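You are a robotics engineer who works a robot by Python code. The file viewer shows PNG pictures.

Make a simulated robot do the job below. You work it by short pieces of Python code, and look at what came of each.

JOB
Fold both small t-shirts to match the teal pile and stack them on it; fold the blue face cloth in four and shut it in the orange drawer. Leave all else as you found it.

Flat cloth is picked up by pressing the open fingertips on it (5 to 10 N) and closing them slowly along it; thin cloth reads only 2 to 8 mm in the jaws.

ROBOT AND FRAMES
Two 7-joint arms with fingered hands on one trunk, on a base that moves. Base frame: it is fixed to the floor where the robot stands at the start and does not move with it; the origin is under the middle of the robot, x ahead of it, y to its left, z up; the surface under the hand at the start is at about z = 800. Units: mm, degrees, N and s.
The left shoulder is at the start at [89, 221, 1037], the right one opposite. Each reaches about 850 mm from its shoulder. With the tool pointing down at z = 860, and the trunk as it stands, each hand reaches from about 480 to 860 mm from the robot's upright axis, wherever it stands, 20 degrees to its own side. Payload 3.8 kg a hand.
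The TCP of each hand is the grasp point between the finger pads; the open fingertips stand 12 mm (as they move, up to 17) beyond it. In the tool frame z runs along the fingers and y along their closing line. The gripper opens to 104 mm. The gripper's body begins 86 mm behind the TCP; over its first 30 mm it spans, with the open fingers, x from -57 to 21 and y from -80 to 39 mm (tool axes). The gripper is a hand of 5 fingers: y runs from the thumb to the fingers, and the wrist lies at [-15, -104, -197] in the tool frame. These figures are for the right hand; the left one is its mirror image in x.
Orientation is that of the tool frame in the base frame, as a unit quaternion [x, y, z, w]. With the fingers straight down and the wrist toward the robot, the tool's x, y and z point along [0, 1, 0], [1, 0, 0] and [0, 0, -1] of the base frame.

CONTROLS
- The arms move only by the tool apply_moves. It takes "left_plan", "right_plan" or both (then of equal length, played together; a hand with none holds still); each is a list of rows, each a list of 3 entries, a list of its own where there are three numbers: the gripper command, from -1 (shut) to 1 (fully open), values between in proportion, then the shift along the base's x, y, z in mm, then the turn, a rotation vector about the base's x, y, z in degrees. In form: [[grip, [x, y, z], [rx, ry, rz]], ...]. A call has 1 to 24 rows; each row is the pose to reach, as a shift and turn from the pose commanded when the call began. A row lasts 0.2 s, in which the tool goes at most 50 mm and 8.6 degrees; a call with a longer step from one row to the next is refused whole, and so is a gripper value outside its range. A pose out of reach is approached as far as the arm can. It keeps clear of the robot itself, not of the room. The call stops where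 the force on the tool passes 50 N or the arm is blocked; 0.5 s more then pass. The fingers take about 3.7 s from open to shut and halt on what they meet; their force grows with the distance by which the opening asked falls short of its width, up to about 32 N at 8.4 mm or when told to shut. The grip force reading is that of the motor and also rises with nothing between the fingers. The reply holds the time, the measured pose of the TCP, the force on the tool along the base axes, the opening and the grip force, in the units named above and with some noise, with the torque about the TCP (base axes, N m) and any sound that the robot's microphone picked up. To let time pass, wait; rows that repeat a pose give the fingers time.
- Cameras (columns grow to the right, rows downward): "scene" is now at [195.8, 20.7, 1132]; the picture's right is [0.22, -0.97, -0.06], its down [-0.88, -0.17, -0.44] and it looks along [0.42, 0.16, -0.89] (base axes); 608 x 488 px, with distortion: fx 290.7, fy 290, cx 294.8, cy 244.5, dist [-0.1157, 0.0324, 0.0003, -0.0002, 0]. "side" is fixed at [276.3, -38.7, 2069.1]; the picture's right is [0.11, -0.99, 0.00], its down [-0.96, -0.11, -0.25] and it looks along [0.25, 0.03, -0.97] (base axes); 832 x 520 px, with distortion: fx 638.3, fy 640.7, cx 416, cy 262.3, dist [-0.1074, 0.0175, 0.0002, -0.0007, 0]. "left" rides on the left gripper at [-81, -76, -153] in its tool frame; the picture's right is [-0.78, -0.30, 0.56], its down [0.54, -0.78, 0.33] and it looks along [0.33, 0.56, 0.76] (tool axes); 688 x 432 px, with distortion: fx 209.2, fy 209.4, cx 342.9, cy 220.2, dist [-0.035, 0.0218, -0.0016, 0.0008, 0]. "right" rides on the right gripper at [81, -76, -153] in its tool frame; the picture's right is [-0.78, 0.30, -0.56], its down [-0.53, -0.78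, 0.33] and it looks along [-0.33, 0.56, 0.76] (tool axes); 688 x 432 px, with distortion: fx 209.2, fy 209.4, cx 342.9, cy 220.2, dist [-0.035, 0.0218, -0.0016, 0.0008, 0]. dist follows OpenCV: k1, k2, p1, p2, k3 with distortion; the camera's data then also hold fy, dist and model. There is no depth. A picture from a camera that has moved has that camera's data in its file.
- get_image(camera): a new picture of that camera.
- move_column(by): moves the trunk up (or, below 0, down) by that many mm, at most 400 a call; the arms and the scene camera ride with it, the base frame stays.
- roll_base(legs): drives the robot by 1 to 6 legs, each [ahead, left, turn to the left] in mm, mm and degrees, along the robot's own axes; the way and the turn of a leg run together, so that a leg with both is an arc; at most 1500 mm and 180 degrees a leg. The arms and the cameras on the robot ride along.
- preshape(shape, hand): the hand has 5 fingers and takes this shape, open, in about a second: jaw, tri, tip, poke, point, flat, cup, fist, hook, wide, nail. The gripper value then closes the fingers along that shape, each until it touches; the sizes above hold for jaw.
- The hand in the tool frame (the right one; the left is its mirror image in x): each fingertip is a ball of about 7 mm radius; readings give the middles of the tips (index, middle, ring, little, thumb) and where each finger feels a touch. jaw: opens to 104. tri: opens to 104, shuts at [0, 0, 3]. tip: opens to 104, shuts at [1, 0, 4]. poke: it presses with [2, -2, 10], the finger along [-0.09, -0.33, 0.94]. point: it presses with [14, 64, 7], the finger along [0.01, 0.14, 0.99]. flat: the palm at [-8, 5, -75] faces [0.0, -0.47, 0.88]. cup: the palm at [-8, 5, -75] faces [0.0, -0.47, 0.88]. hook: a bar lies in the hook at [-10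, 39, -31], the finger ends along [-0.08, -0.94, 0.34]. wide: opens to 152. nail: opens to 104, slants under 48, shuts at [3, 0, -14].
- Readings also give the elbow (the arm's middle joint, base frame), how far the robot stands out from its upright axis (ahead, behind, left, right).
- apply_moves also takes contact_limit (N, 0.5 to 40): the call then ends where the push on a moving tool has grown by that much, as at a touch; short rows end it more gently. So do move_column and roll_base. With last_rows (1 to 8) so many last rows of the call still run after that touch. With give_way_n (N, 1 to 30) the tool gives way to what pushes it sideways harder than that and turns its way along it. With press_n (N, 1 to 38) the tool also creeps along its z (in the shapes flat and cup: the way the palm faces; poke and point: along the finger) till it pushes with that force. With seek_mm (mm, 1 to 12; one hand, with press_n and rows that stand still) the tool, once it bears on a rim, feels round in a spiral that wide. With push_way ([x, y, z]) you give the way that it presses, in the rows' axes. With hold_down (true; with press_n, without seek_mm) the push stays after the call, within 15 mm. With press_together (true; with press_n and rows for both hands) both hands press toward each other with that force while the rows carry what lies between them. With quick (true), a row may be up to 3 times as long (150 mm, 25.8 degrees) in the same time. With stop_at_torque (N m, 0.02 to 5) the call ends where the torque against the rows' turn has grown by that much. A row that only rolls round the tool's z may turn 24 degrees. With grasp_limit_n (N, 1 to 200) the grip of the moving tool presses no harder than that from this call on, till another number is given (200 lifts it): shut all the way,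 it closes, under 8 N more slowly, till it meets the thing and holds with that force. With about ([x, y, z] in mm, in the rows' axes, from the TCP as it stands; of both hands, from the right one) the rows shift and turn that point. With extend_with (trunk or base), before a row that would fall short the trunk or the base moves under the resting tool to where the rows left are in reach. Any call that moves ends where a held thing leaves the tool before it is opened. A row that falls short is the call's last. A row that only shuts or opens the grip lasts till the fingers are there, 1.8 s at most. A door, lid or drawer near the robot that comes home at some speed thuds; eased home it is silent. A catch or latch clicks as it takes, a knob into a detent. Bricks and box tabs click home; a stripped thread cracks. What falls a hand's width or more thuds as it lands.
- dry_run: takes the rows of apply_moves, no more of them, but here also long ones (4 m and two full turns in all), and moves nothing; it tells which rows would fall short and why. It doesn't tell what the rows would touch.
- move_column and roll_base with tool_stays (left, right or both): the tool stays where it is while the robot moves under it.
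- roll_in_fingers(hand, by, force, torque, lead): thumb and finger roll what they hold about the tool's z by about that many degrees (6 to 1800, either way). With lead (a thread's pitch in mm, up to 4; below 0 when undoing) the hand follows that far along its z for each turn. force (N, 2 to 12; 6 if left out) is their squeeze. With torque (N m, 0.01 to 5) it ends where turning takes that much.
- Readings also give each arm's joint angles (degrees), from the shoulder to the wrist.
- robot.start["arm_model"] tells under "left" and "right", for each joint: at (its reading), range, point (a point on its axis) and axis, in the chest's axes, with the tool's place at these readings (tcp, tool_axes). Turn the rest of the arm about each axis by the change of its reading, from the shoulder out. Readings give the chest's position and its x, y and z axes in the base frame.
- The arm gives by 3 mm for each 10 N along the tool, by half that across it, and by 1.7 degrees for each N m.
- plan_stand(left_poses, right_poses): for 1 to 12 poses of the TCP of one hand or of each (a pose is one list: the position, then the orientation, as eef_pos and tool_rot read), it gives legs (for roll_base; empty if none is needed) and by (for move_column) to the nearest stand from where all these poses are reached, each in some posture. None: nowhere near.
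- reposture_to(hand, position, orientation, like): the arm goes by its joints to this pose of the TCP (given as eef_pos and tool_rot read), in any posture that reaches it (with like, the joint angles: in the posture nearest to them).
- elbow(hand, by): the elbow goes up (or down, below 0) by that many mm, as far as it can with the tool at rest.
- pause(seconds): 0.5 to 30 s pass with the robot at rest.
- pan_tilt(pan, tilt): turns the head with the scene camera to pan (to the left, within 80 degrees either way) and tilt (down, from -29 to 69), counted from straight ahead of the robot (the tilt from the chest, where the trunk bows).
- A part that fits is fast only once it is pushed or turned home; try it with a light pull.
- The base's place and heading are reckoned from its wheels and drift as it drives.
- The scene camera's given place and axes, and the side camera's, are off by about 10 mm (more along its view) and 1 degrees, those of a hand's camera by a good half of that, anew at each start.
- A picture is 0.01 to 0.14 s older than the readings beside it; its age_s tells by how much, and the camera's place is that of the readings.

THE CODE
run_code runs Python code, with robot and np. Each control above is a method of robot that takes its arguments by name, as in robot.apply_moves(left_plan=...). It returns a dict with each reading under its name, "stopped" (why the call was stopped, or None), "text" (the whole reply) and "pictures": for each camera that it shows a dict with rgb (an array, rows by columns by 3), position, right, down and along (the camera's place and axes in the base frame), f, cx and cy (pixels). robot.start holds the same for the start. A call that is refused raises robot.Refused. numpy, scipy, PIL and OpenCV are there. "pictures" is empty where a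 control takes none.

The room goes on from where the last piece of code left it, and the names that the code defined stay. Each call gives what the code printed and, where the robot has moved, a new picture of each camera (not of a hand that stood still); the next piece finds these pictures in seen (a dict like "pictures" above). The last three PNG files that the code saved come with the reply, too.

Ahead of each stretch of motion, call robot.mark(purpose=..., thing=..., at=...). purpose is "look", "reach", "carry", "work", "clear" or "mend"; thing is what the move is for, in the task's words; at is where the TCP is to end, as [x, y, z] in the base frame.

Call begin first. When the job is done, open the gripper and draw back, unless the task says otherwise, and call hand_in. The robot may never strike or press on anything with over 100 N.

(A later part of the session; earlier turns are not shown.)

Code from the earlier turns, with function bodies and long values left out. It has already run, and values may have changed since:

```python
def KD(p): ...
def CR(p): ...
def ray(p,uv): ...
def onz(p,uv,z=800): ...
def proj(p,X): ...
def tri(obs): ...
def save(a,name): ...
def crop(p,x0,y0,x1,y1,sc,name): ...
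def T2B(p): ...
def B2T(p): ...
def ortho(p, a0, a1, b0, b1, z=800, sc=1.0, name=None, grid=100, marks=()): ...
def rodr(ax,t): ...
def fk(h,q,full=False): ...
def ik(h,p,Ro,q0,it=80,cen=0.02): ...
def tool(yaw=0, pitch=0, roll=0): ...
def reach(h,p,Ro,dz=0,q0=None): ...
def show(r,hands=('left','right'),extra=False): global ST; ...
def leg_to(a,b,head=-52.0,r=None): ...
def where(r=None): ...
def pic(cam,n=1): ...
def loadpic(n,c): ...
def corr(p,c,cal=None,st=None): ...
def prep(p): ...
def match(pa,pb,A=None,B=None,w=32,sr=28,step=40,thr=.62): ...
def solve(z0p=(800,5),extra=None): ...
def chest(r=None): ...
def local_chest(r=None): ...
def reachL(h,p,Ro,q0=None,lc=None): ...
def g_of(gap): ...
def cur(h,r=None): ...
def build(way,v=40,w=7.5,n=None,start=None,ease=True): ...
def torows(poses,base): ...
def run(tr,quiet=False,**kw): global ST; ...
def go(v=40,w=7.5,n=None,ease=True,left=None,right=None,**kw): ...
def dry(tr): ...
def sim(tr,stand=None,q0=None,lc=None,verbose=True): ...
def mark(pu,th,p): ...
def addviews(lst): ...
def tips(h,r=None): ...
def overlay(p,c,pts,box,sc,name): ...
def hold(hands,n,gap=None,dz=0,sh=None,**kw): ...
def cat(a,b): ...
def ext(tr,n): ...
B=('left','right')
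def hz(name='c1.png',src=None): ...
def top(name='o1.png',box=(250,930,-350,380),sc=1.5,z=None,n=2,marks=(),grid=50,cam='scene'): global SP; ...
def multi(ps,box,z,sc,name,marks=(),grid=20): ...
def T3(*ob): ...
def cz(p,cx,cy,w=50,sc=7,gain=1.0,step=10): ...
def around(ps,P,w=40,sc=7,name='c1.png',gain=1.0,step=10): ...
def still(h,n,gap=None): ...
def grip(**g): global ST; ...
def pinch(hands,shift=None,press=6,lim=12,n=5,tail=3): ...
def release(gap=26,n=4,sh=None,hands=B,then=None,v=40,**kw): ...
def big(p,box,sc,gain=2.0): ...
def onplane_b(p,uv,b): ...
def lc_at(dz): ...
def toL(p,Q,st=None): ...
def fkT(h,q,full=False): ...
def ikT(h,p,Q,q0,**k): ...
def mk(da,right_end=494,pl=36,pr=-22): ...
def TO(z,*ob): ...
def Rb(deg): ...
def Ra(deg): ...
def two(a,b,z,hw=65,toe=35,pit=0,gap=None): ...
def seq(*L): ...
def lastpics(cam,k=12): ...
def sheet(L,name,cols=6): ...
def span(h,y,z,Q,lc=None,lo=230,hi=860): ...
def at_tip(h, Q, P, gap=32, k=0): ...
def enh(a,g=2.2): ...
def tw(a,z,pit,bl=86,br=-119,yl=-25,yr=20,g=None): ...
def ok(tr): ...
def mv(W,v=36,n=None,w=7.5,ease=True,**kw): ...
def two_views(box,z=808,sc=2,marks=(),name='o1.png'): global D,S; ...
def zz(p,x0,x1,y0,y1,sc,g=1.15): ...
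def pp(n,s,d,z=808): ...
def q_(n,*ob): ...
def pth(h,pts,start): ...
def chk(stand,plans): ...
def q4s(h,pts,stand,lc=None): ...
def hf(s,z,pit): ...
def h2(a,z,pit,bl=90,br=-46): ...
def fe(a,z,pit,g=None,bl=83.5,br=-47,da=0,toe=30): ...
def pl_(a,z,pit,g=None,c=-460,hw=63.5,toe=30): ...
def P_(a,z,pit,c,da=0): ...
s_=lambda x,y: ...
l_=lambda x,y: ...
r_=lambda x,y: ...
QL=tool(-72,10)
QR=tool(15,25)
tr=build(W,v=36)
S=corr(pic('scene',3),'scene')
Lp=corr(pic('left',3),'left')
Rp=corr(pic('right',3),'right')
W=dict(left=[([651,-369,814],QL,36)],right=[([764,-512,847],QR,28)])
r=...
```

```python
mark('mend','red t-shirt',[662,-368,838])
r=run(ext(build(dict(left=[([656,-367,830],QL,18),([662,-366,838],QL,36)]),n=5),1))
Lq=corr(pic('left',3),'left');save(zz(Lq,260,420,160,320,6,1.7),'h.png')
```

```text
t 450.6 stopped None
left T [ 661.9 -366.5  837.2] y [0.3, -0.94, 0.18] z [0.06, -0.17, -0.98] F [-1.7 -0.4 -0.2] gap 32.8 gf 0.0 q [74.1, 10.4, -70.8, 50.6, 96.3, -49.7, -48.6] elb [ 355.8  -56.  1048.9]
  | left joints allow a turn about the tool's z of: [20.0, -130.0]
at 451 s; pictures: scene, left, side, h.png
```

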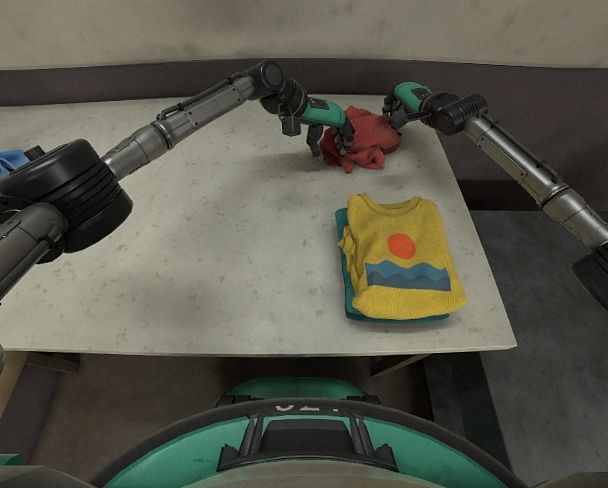

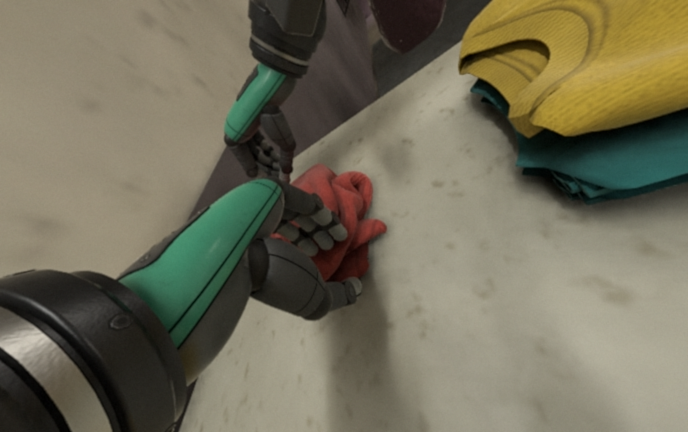

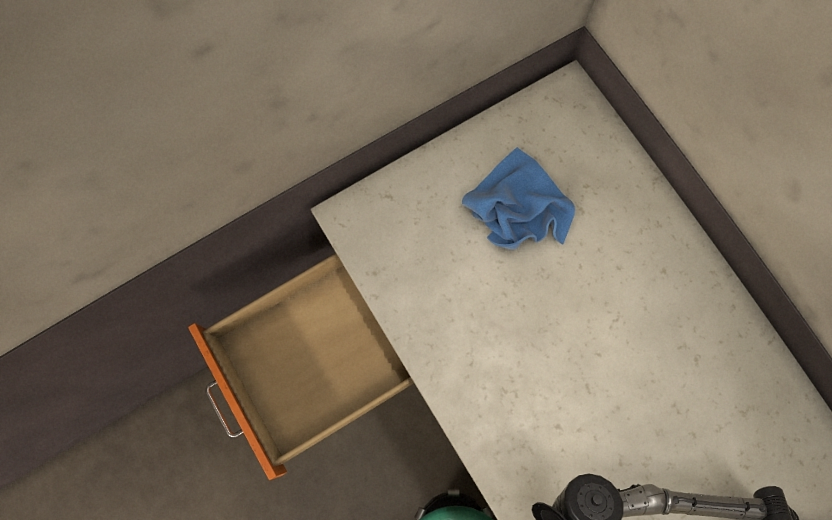

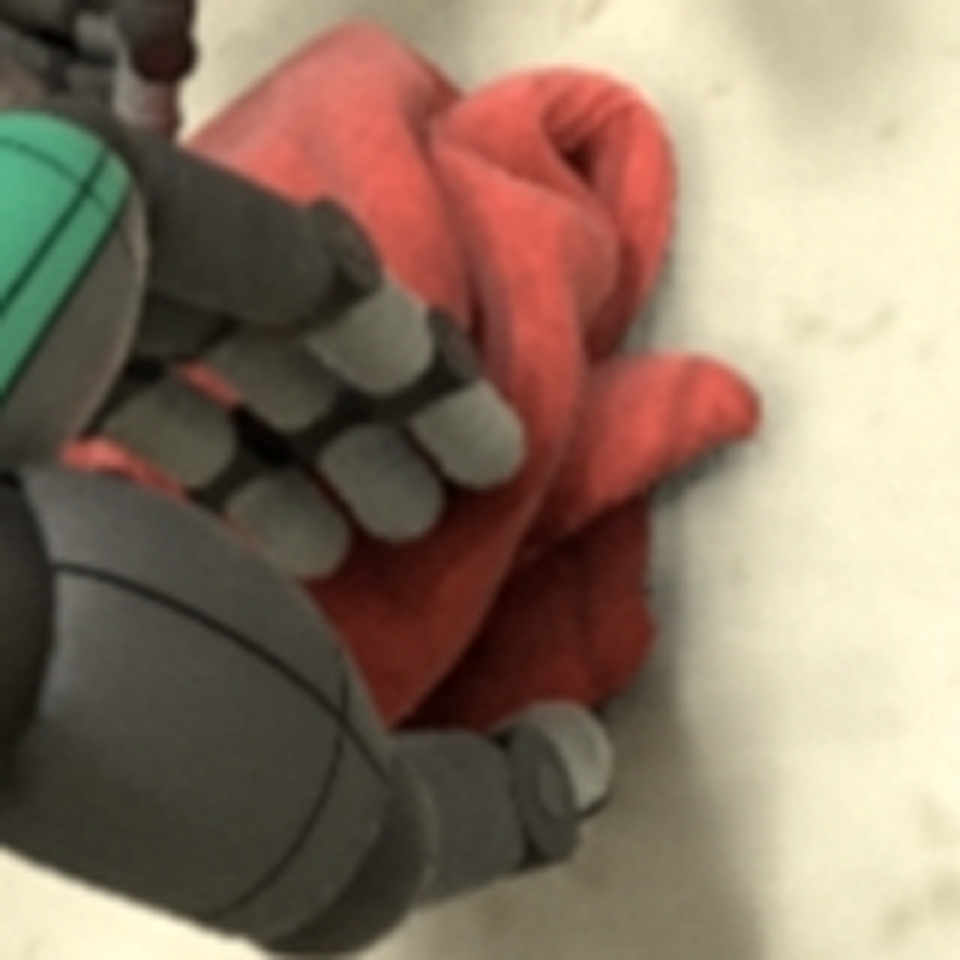

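```python
for uv in [(655,630),(650,500),(585,620),(760,410),(600,705)]:
    print(uv,B2T(onz(Lq,(260+uv[0]/6-.42,160+uv[1]/6-.42),808)))
q_('c',(Lq,(260+655/6-.42,160+630/6-.42)),(Lp,(280+330/3.6-.36,130+515/3.6-.36)))
for yaw,pit,a_ in[(-72,0,668),(-60,0,668),(-50,0,668),(-72,3,668)]:
    print(yaw,pit,ok(build(dict(left=[([a_,-372,810],tool(yaw,pit),36)]))))
```

```text
(655, 630) [ 650.1 -369.9  808. ]
(650, 500) [ 650.5 -392.9  808. ]
(585, 620) [ 663.4 -374.3  808. ]
(760, 410) [ 629.3 -403.6  808. ]
(600, 705) [ 660.4 -359.5  808. ]
c [ 657.6 -376.6  793.8] [1.0, 1.0]
-72 0 True
-60 0 True
-50 0 True
-72 3 True
at 451 s; pictures: scene, side
```

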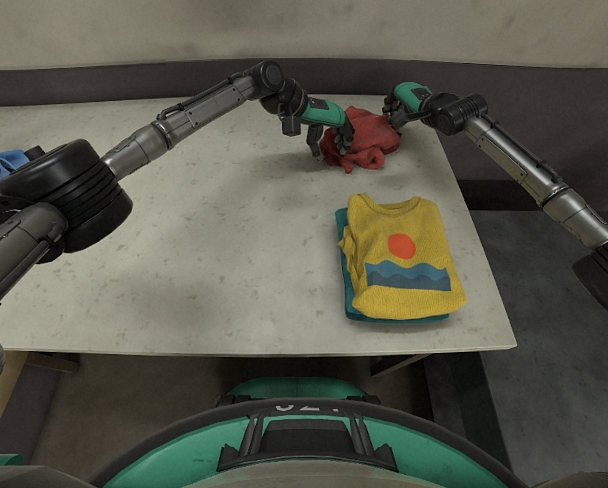

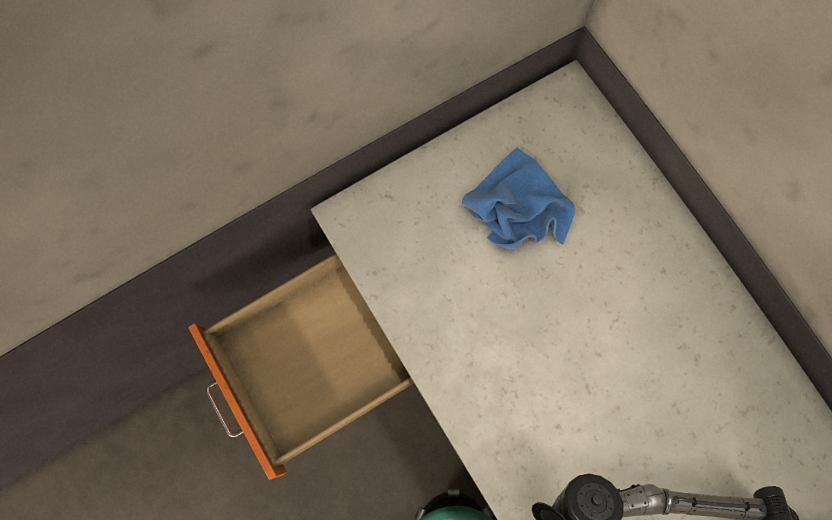

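```python
QL=tool(-76,1)
mark('mend','red t-shirt',[648,-402,813])
r=mv(dict(left=[([650,-398,838],QL,35),([648,-402,817],QL,35)]),v=16)
if r and not r['stopped']:
    r=pinch(['left'],press=5,lim=14);hz('h.png')
```

```text
t 451.9 stopped None
left T [ 648.3 -402.3  819.4] y [0.24, -0.97, 0.03] z [0.01, -0.02, -1.0] F [-1.2 -0.3  4.3] gap 35.0 gf 0.0 q [79.1, -2.1, -78.8, 35.4, 98.7, -53.8, -50.3] elb [ 361.6 -120.2 1070.9]
  | left joints allow a turn about the tool's z of: [0.0, -110.0]
pressed [('left', array([ 648.7, -402. ,  819.4]), 6.3)]
t 457.2 stopped stopped in row 8 (left hand): the held thing left the tool; the commanded pose is now the measured one
left T [ 648.1 -404.7  819.6] y [0.24, -0.97, 0.02] z [0.01, -0.02, -1.0] F [-1.2 -2.2  3.8] gap 0.0 gf 0.1 q [79.2, -2.6, -78.7, 34.8, 98.6, -54.1, -50.6] elb [ 361.6 -123.6 1071.9]
  | left_mean force: [-2.28, -0.44, 4.59]
  | right_mean force: [0.2, 0.85, 0.39]
  | left joints allow a turn about the tool's z of: [0.0, -110.0]
  | stopped in row 8 (left hand): the held thing left the tool; the commanded pose is now the measured one
at 459 s; pictures: scene, left, side, h.png
```

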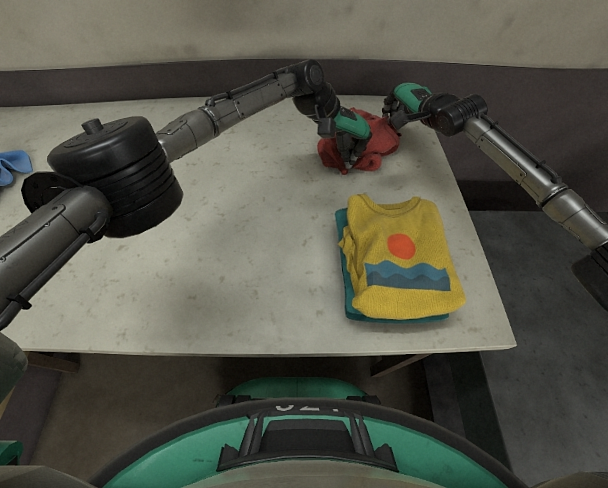

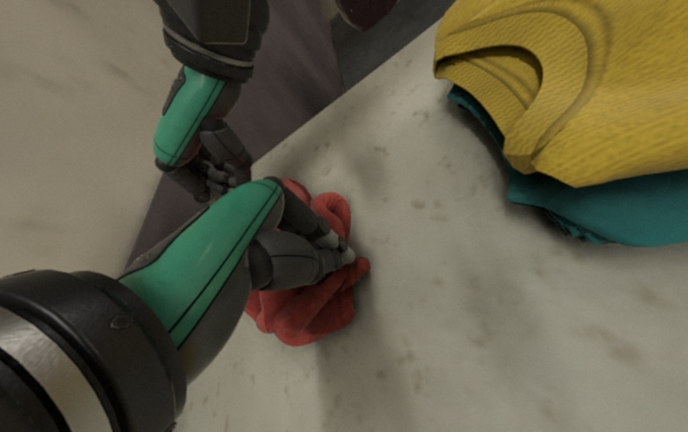

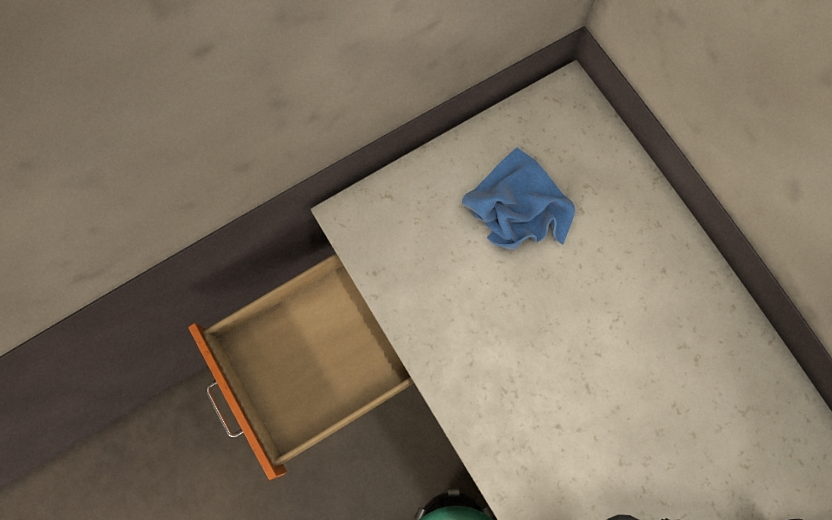

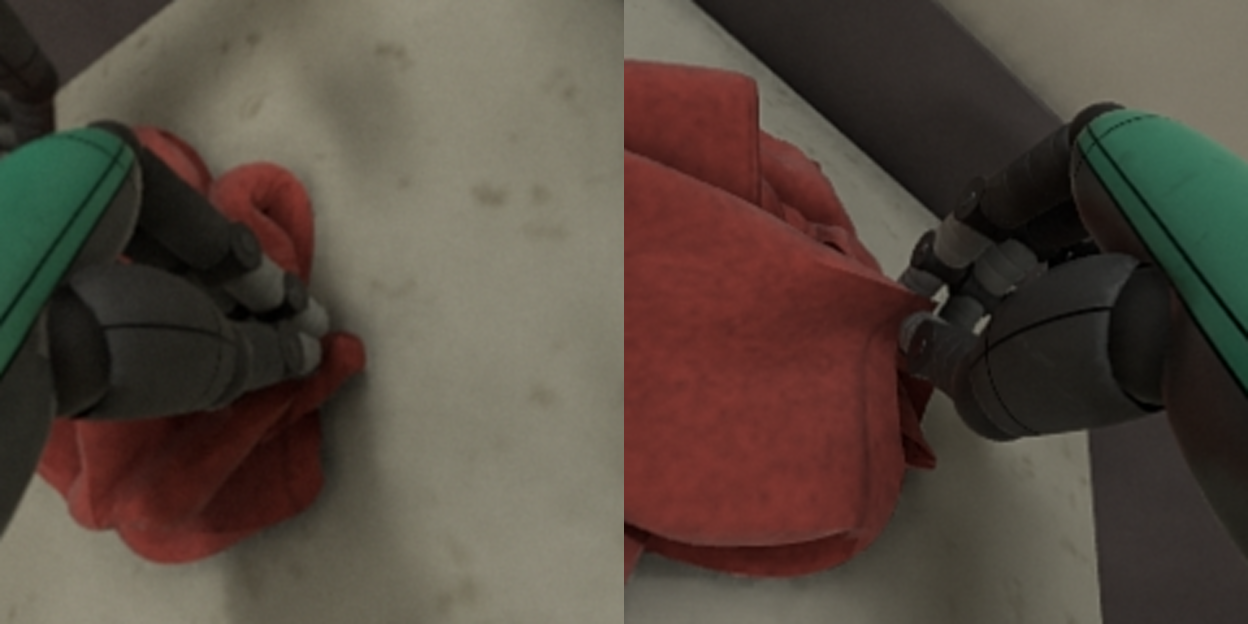

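```python
mark('work','red t-shirt',[720,-480,1090])
W=dict(left=[([642,-392,850],tool(-70,3),14),([625,-340,885],tool(-60,5),26),([610,-300,900],tool(-50,5),32)],
       right=[([762,-512,900],tool(15,28),0),([748,-500,1000],tool(15,35),0),([725,-480,1095],tool(15,42),0)])
r=mv(W,v=26)
S=corr(pic('scene',3),'scene');save(zz(S,270,470,0,200,5,1.4),'s.png')
```

```text
t 462.7 stopped None
left T [ 610.5 -298.4  898.5] y [0.64, -0.76, 0.09] z [0.05, -0.07, -1.0] F [-1.  -0.5 -0.2] gap 31.4 gf 0.0 q [85.1, 34.3, -85.2, 90.6, 74.5, -46.1, 8.2] elb [ 336.    59.8 1102.9]
right T [ 724.6 -480.1 1094.9] y [0.72, 0.2, 0.67] z [0.64, 0.17, -0.75] F [-0.7  0.8  0.1] gap 5.0 gf 14.5 q [60.8, 45.3, -39.2, 100.6, 32.2, -43.1, 32.0] elb [ 274.1 -717.9 1043.9]
  | left joints allow a turn about the tool's z of: [80.0, -160.0]
  | right joints allow a turn about the tool's z of: [200.0, -180.0]
at 464 s; pictures: scene, right, left, side, s.png
```

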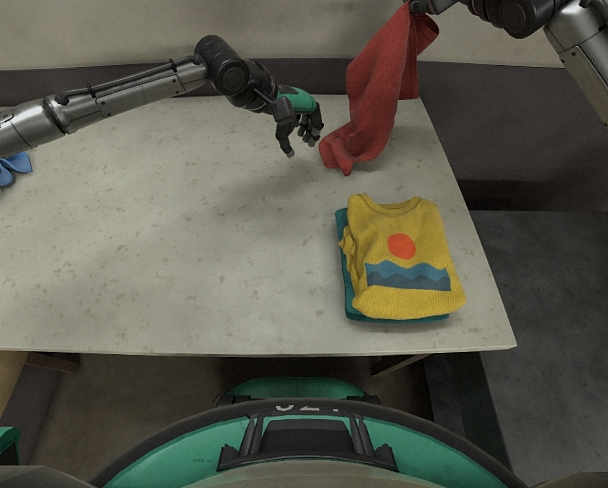

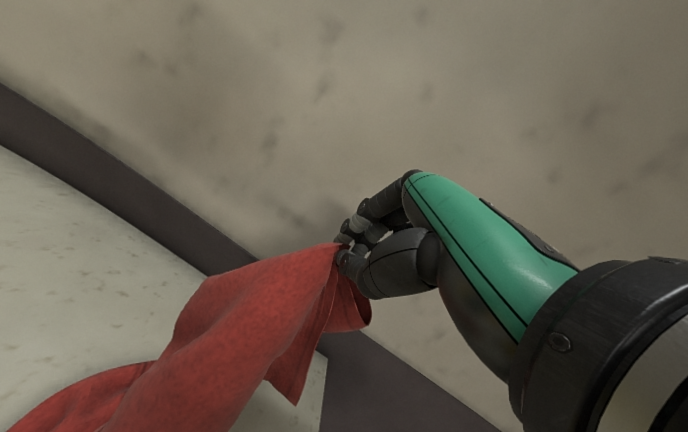

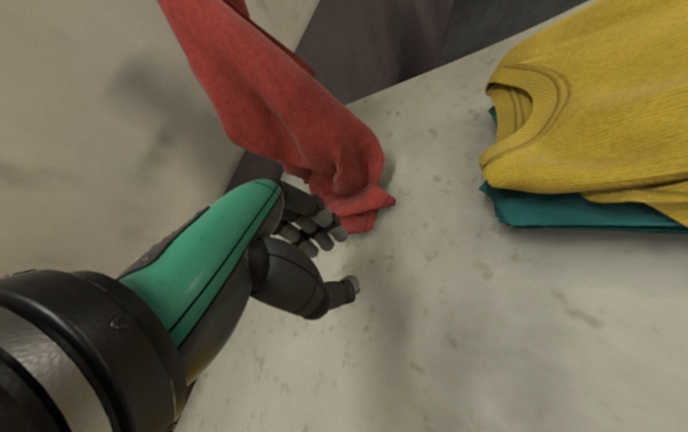

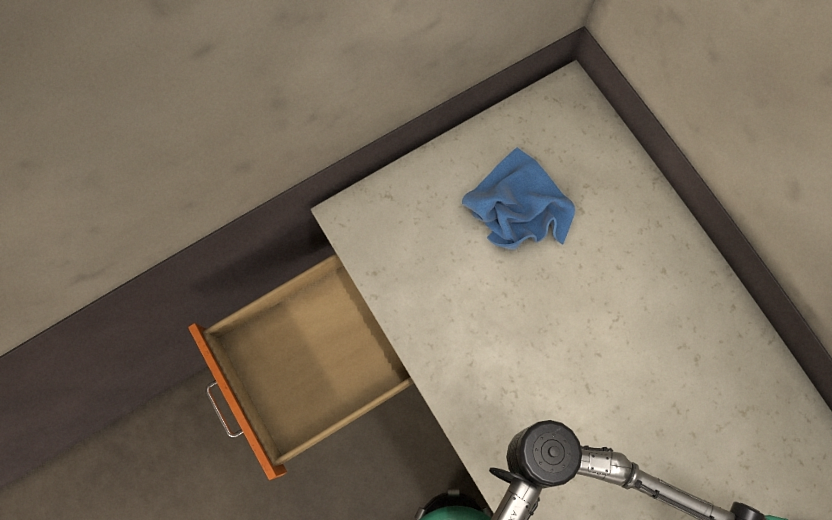

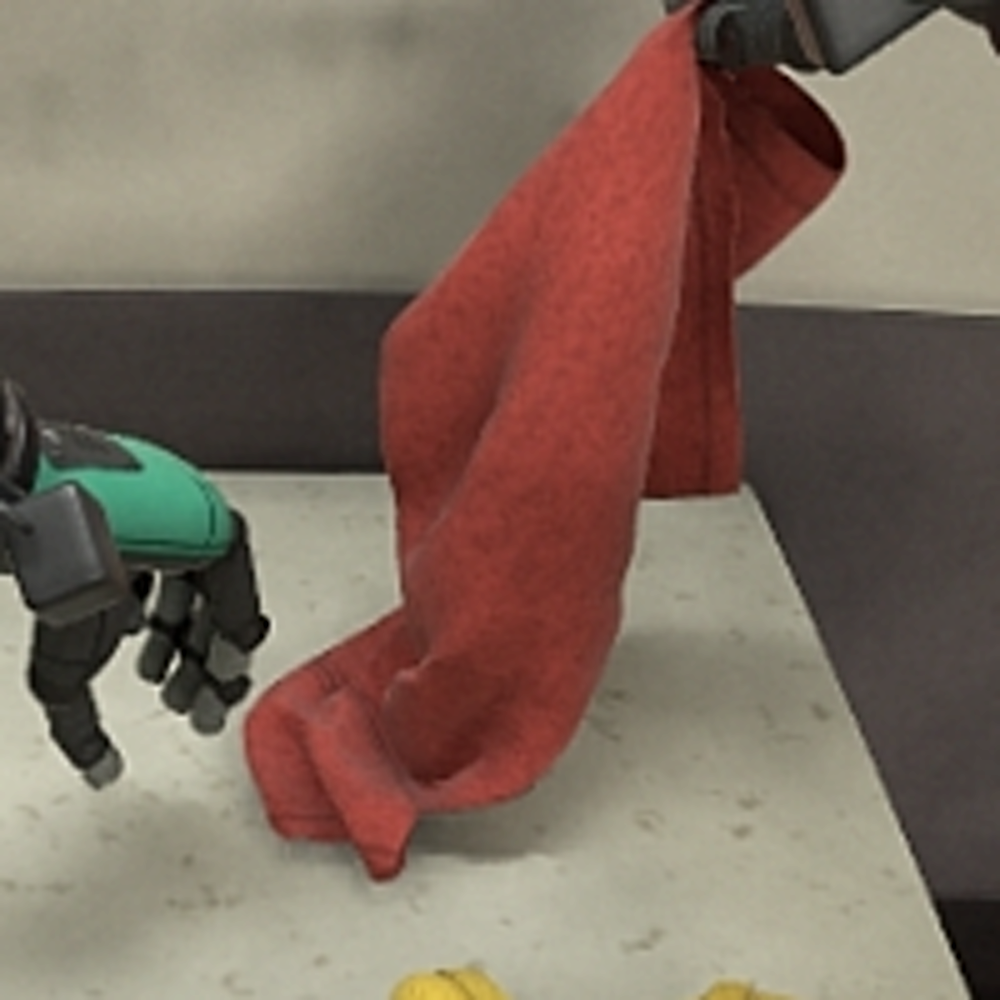

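```python
Lp=corr(pic('left',4),'left');Rp=corr(pic('right',3),'right')
save(zz(Lp,200,420,60,260,5,1.6),'h.png')
import os;fs=sorted(os.listdir('pics'));print(fs[:6],len(fs))
ortho(S,580,800,-500,-300,z=810,sc=5,name='o1.png',grid=20)
P0=[loadpic(int(f[:3]),'scene') for f in fs if f.endswith('scene.png')][:12]
save(np.vstack([np.hstack([p['rgb'] for p in P0[i:i+3]]) for i in(0,3)]),'s.png')
```

```text
['000_left.json', '000_left.png', '000_right.json', '000_right.png', '000_scene.json', '000_scene.png'] 1936
at 464 s; pictures: h.png, o1.png, s.png
```

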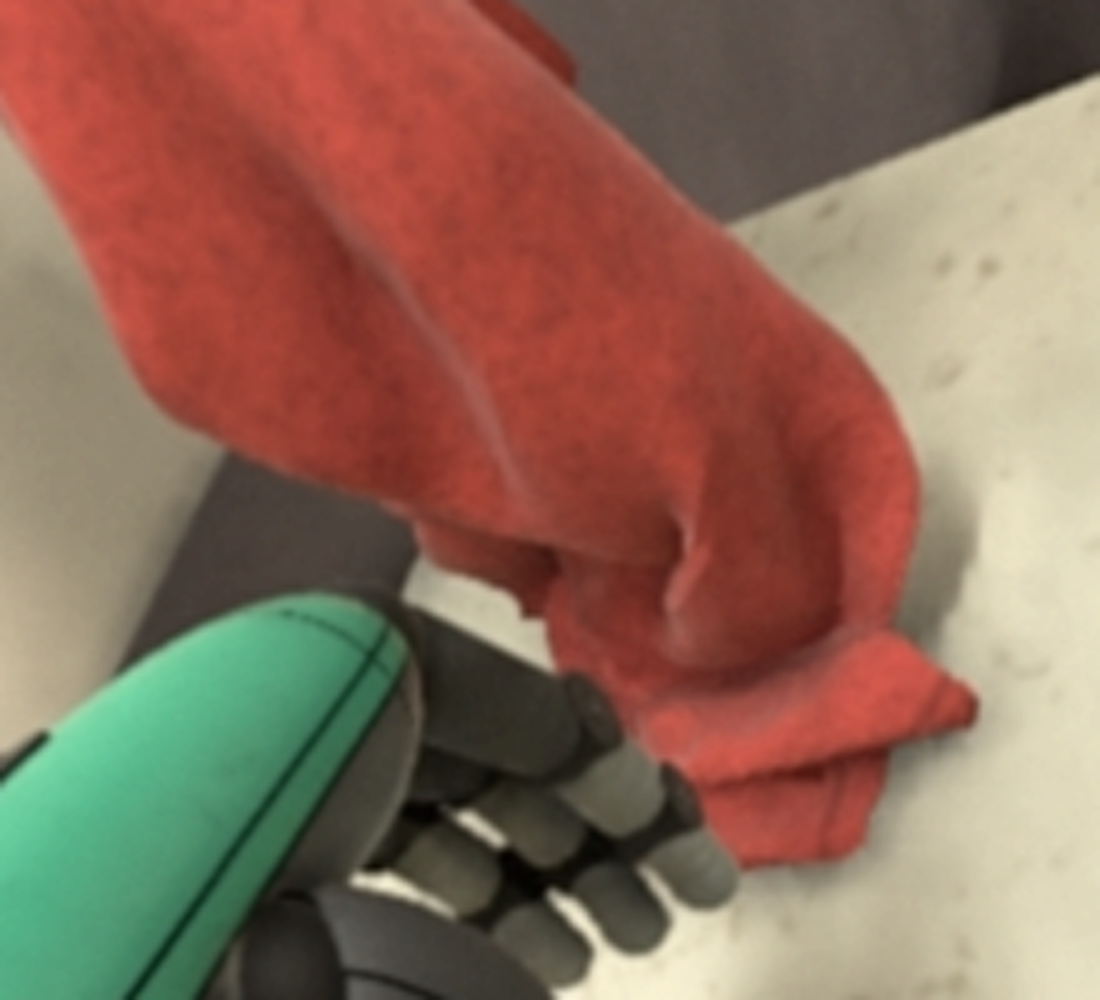

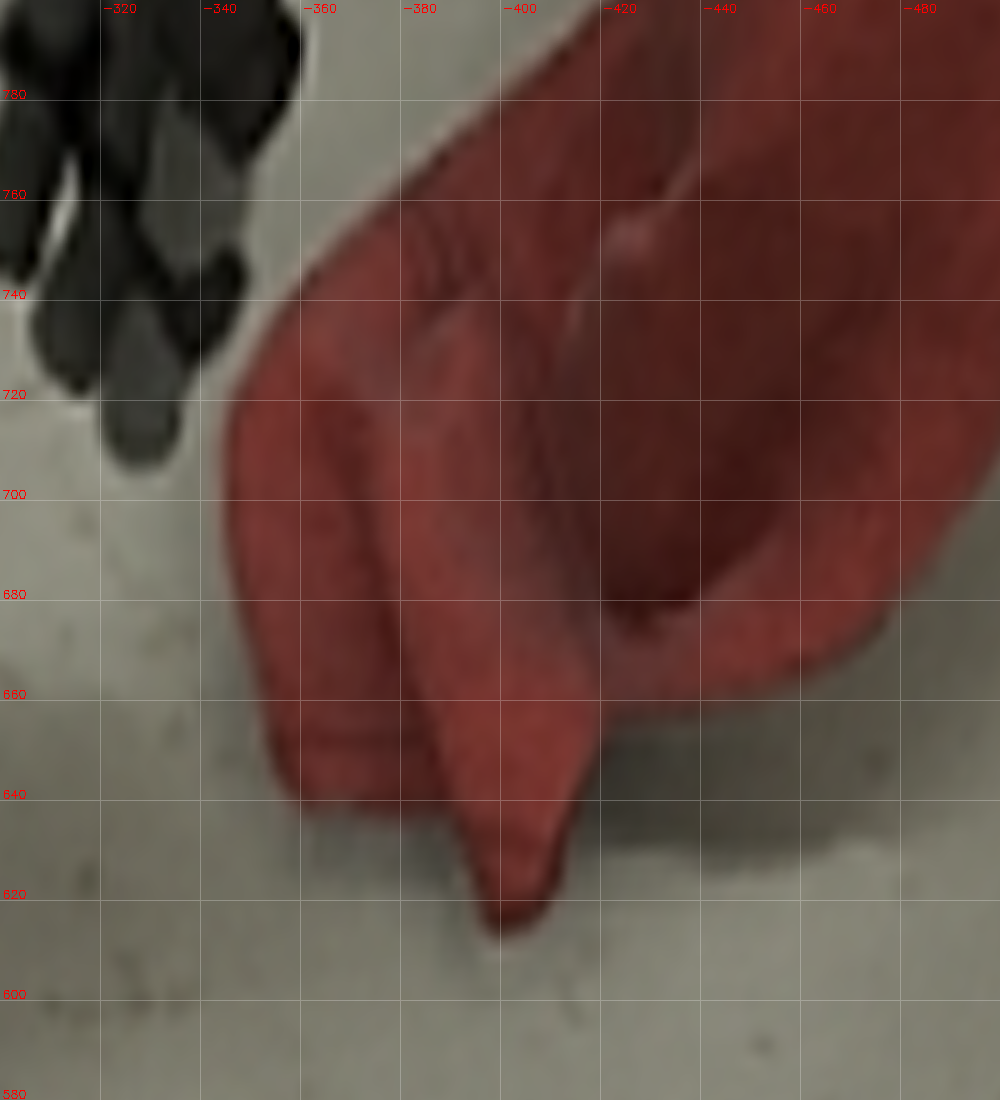

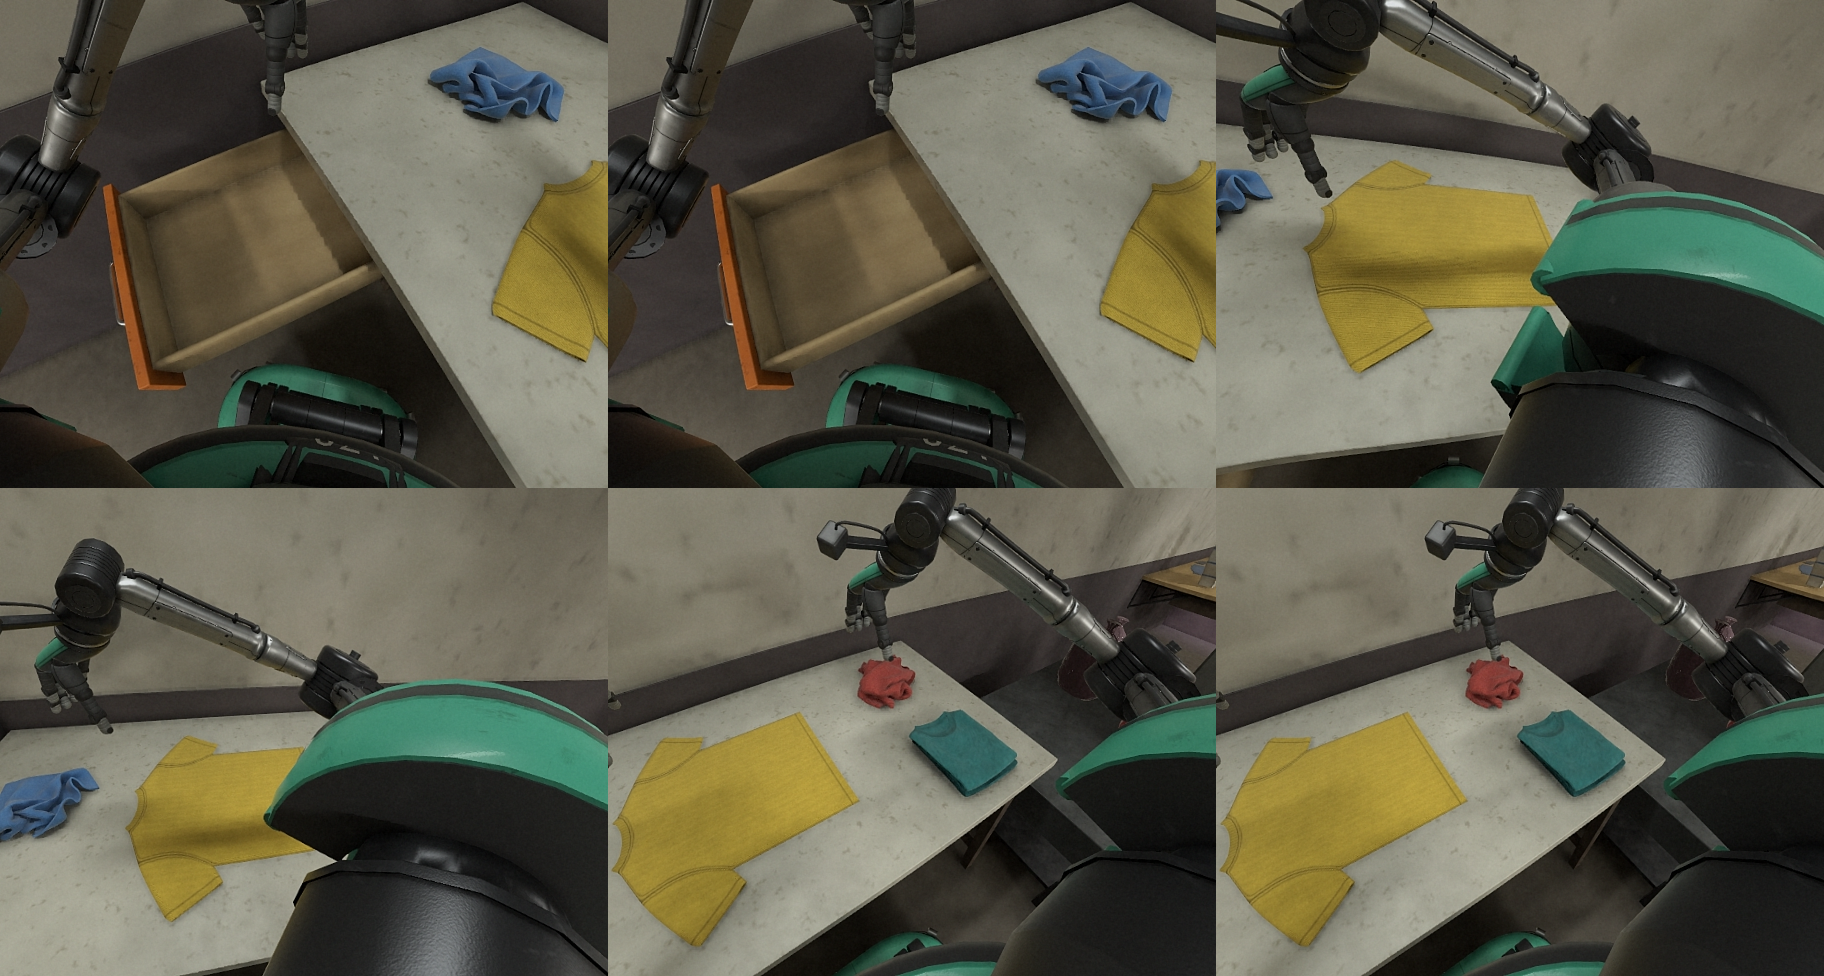

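```python
mark('carry','red t-shirt',[700,-400,1360])
W=dict(right=[([712,-440,1200],tool(15,52),0),([700,-405,1300],tool(15,60),0),([695,-390,1365],tool(15,64),0)])
r=mv(W,v=30)
S=corr(pic('scene',3),'scene');Lp=corr(pic('left',3),'left');save(zz(S,250,450,0,200,5,1.4),'s.png');save(zz(Lp,120,420,0,260,4,1.5),'h.png')
```

```text
t 466.3 stopped None
right T [ 695.9 -389.6 1364.7] y [0.42, 0.11, 0.9] z [0.87, 0.23, -0.44] F [-1.6  1.2  0. ] gap 5.0 gf 13.7 q [83.5, 27.5, -36.0, 98.5, 18.9, -53.1, 37.2] elb [ 349.7 -642.3 1116. ]
  | right joints allow a turn about the tool's z of: [170.0, -140.0]
at 470 s; pictures: scene, right, side, s.png, h.png
```

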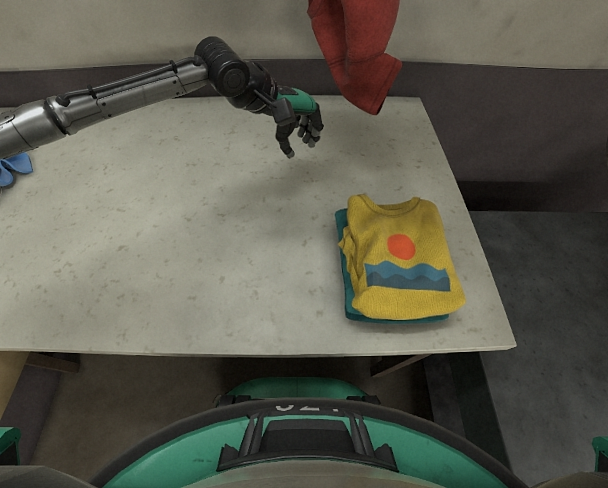

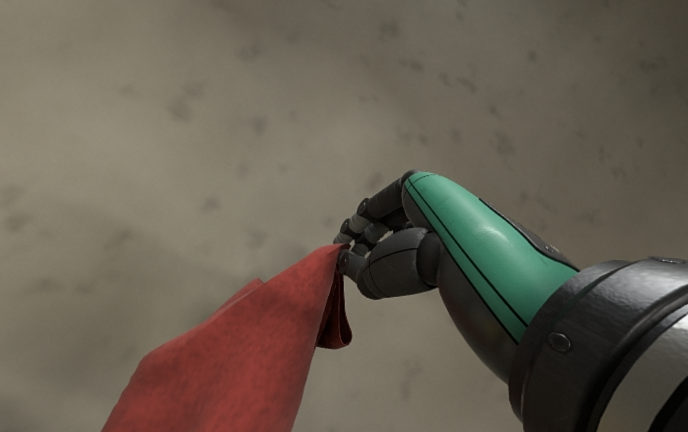

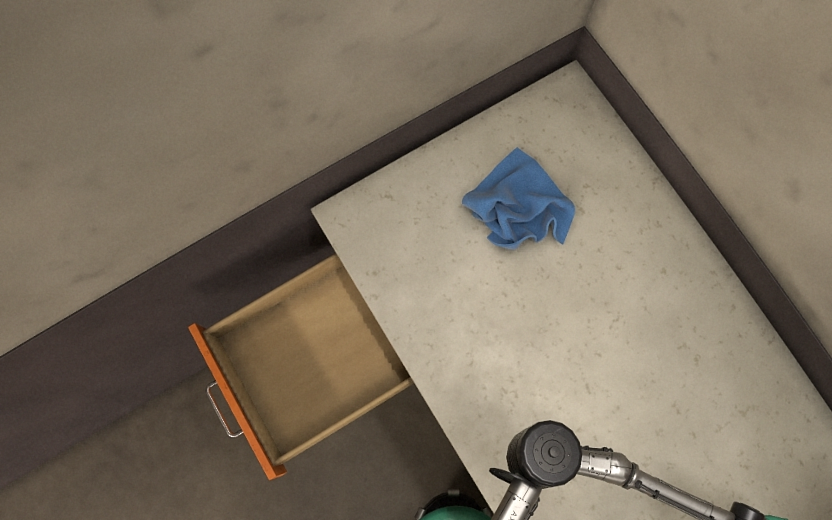

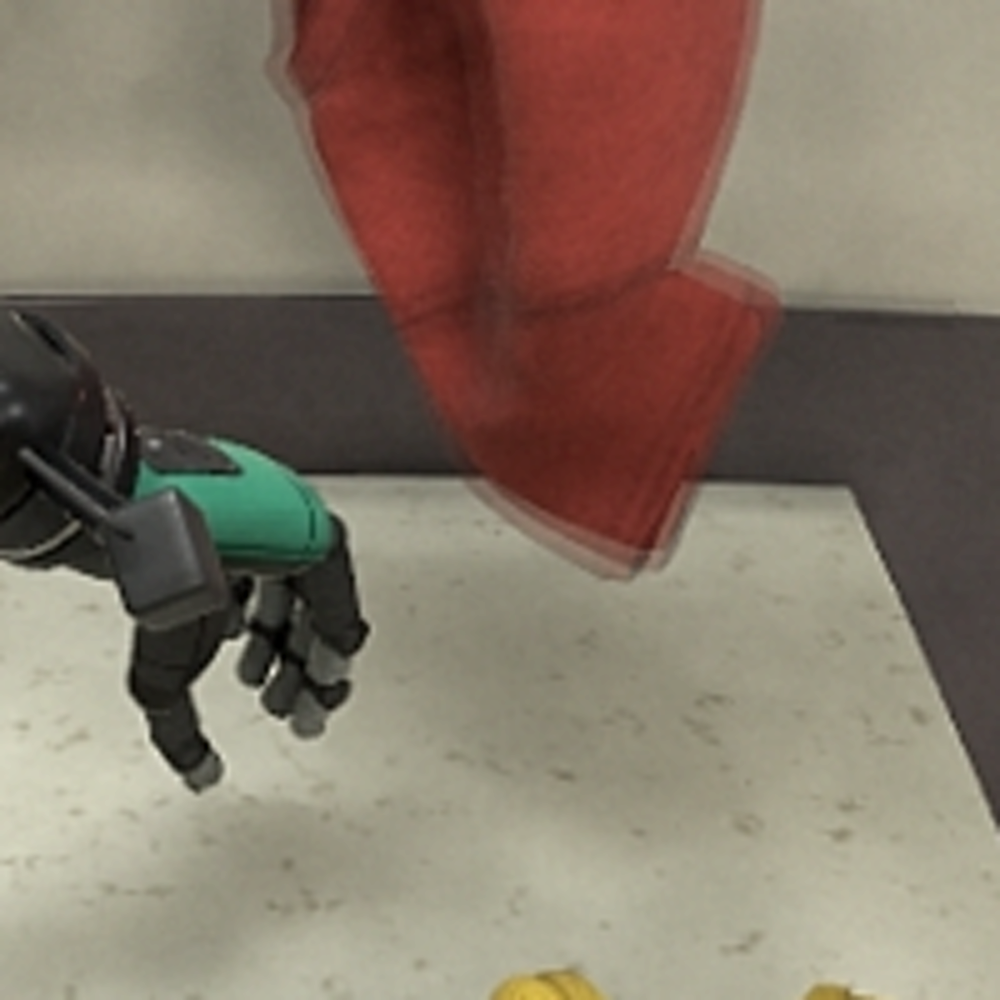

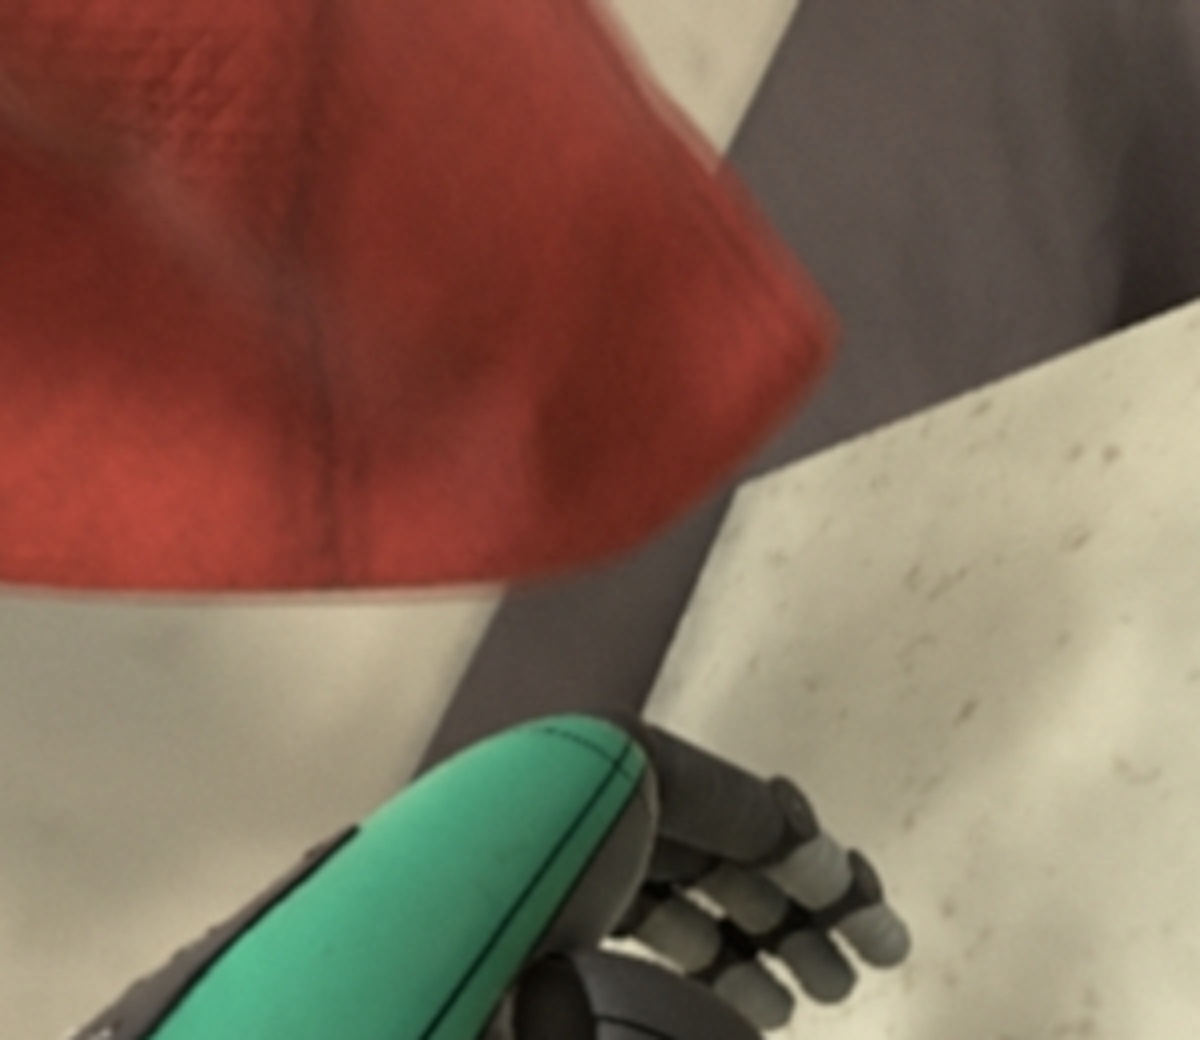

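```python
S=corr(pic('scene',1),'scene');Lp=corr(pic('left',1),'left');save(zz(S,270,420,0,130,7,1.6),'s.png');save(zz(Lp,0,420,0,300,3,1.6),'h.png')
for uv in[(376,113),(330,65),(308,15)]:
    d=B2T(ray(S,np.array(uv,float))[0]*1000)/1000;o=B2T(S['position']);print(uv,o+d*(690-o[0])/d[0])
```

```text
(376, 113) [ 690.  -454.9  916.4]
(330, 65) [ 690.  -352.3 1011.7]
(308, 15) [ 690.  -310.9 1090.6]
at 470 s; pictures: s.png, h.png
```

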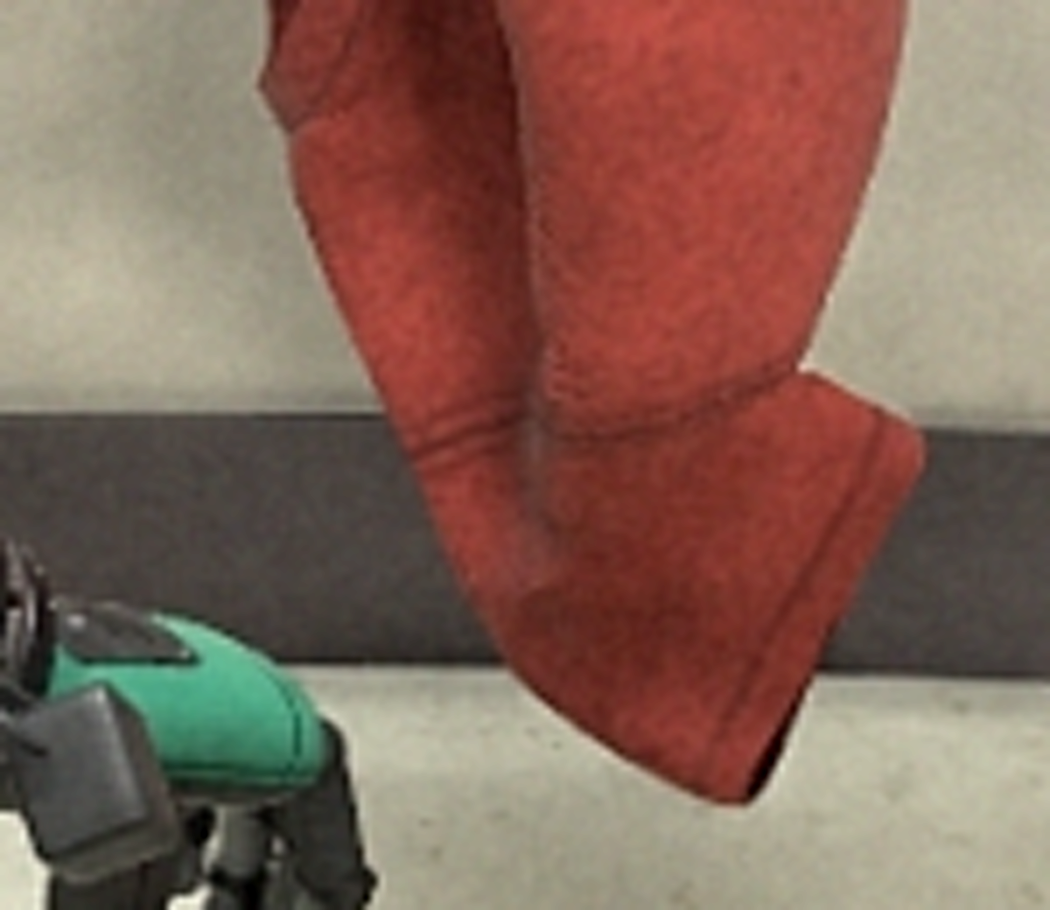

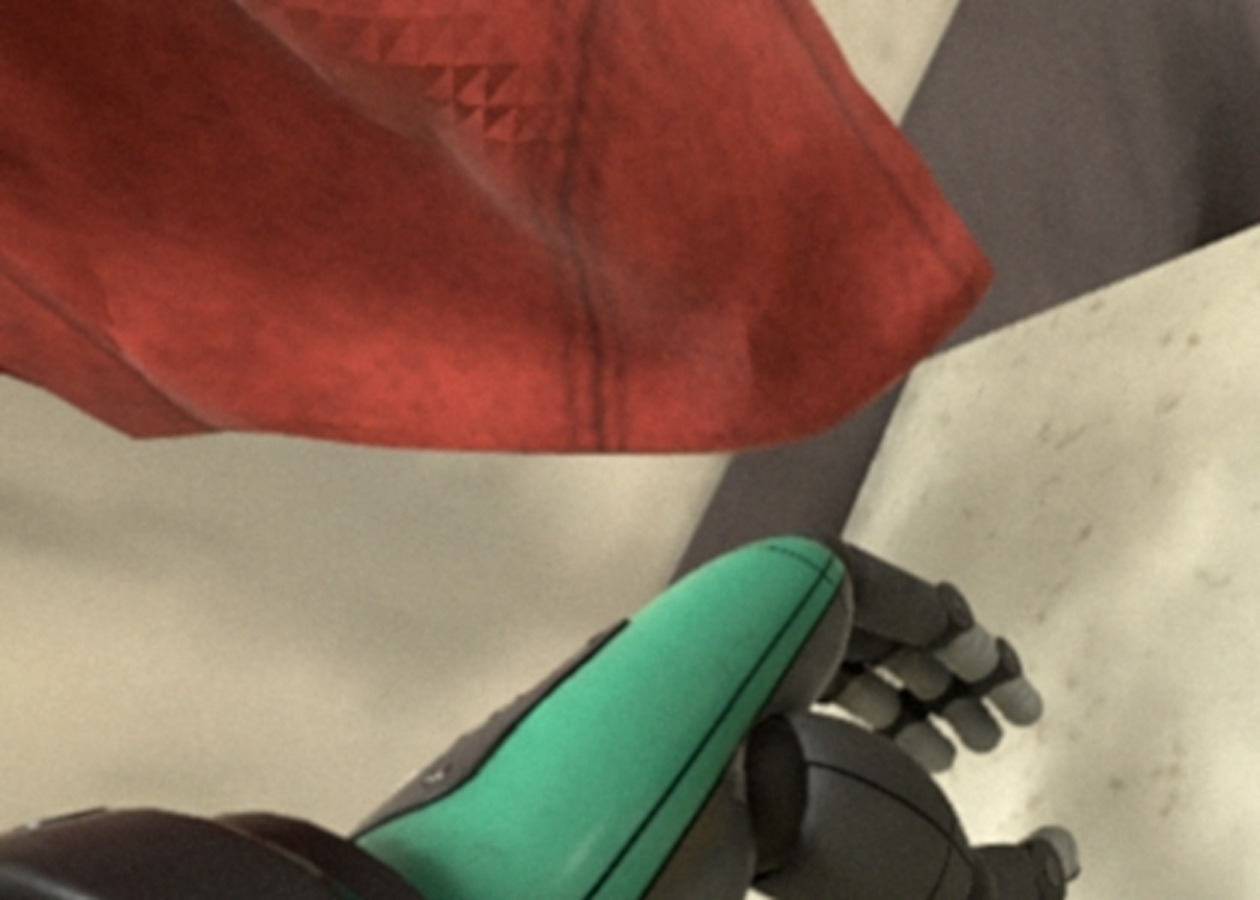

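```python
sh=q_('shoulder',(S,(328.2,64.6)),(Lp,(201.3,149.7)))
ct=q_('collar tip',(S,(307,11.7)),(Lp,(44.7,145.3)))
q_('cuff top',(S,(376.5,114.3)),(Lp,(330.4,89.7)))
q_('seam mid',(S,(270+535/7-.4,425/7-.4)),(Lp,(575/3-.3,265/3-.3)))
q_('collar base',(S,(270+292/7-.4,135/7-.4)),(Lp,(212/3-.3,428/3-.3)))
print(np.linalg.norm(sh-ct))
S2=corr(pic('scene',1),'scene');save(np.hstack([zz(S,295,345,0,40,14,2.0),zz(S2,295,345,0,40,14,2.0)]),'s.png')
save(zz(Lp,0,688,0,432,2,1.5),'h.png')
```

```text
shoulder [ 698.5 -349.  1008.8] [1.1, 1.1]
collar tip [ 749.5 -309.1 1075.6] [1.5, 1.5]
cuff top [ 626.  -436.4  959.7] [2.3, 2.3]
seam mid [ 664.6 -373.4 1034.6] [2.6, 2.6]
collar base [ 739.8 -316.6 1067.9] [1.5, 1.5]
93.01717412668032
at 470 s; pictures: s.png, h.png
```

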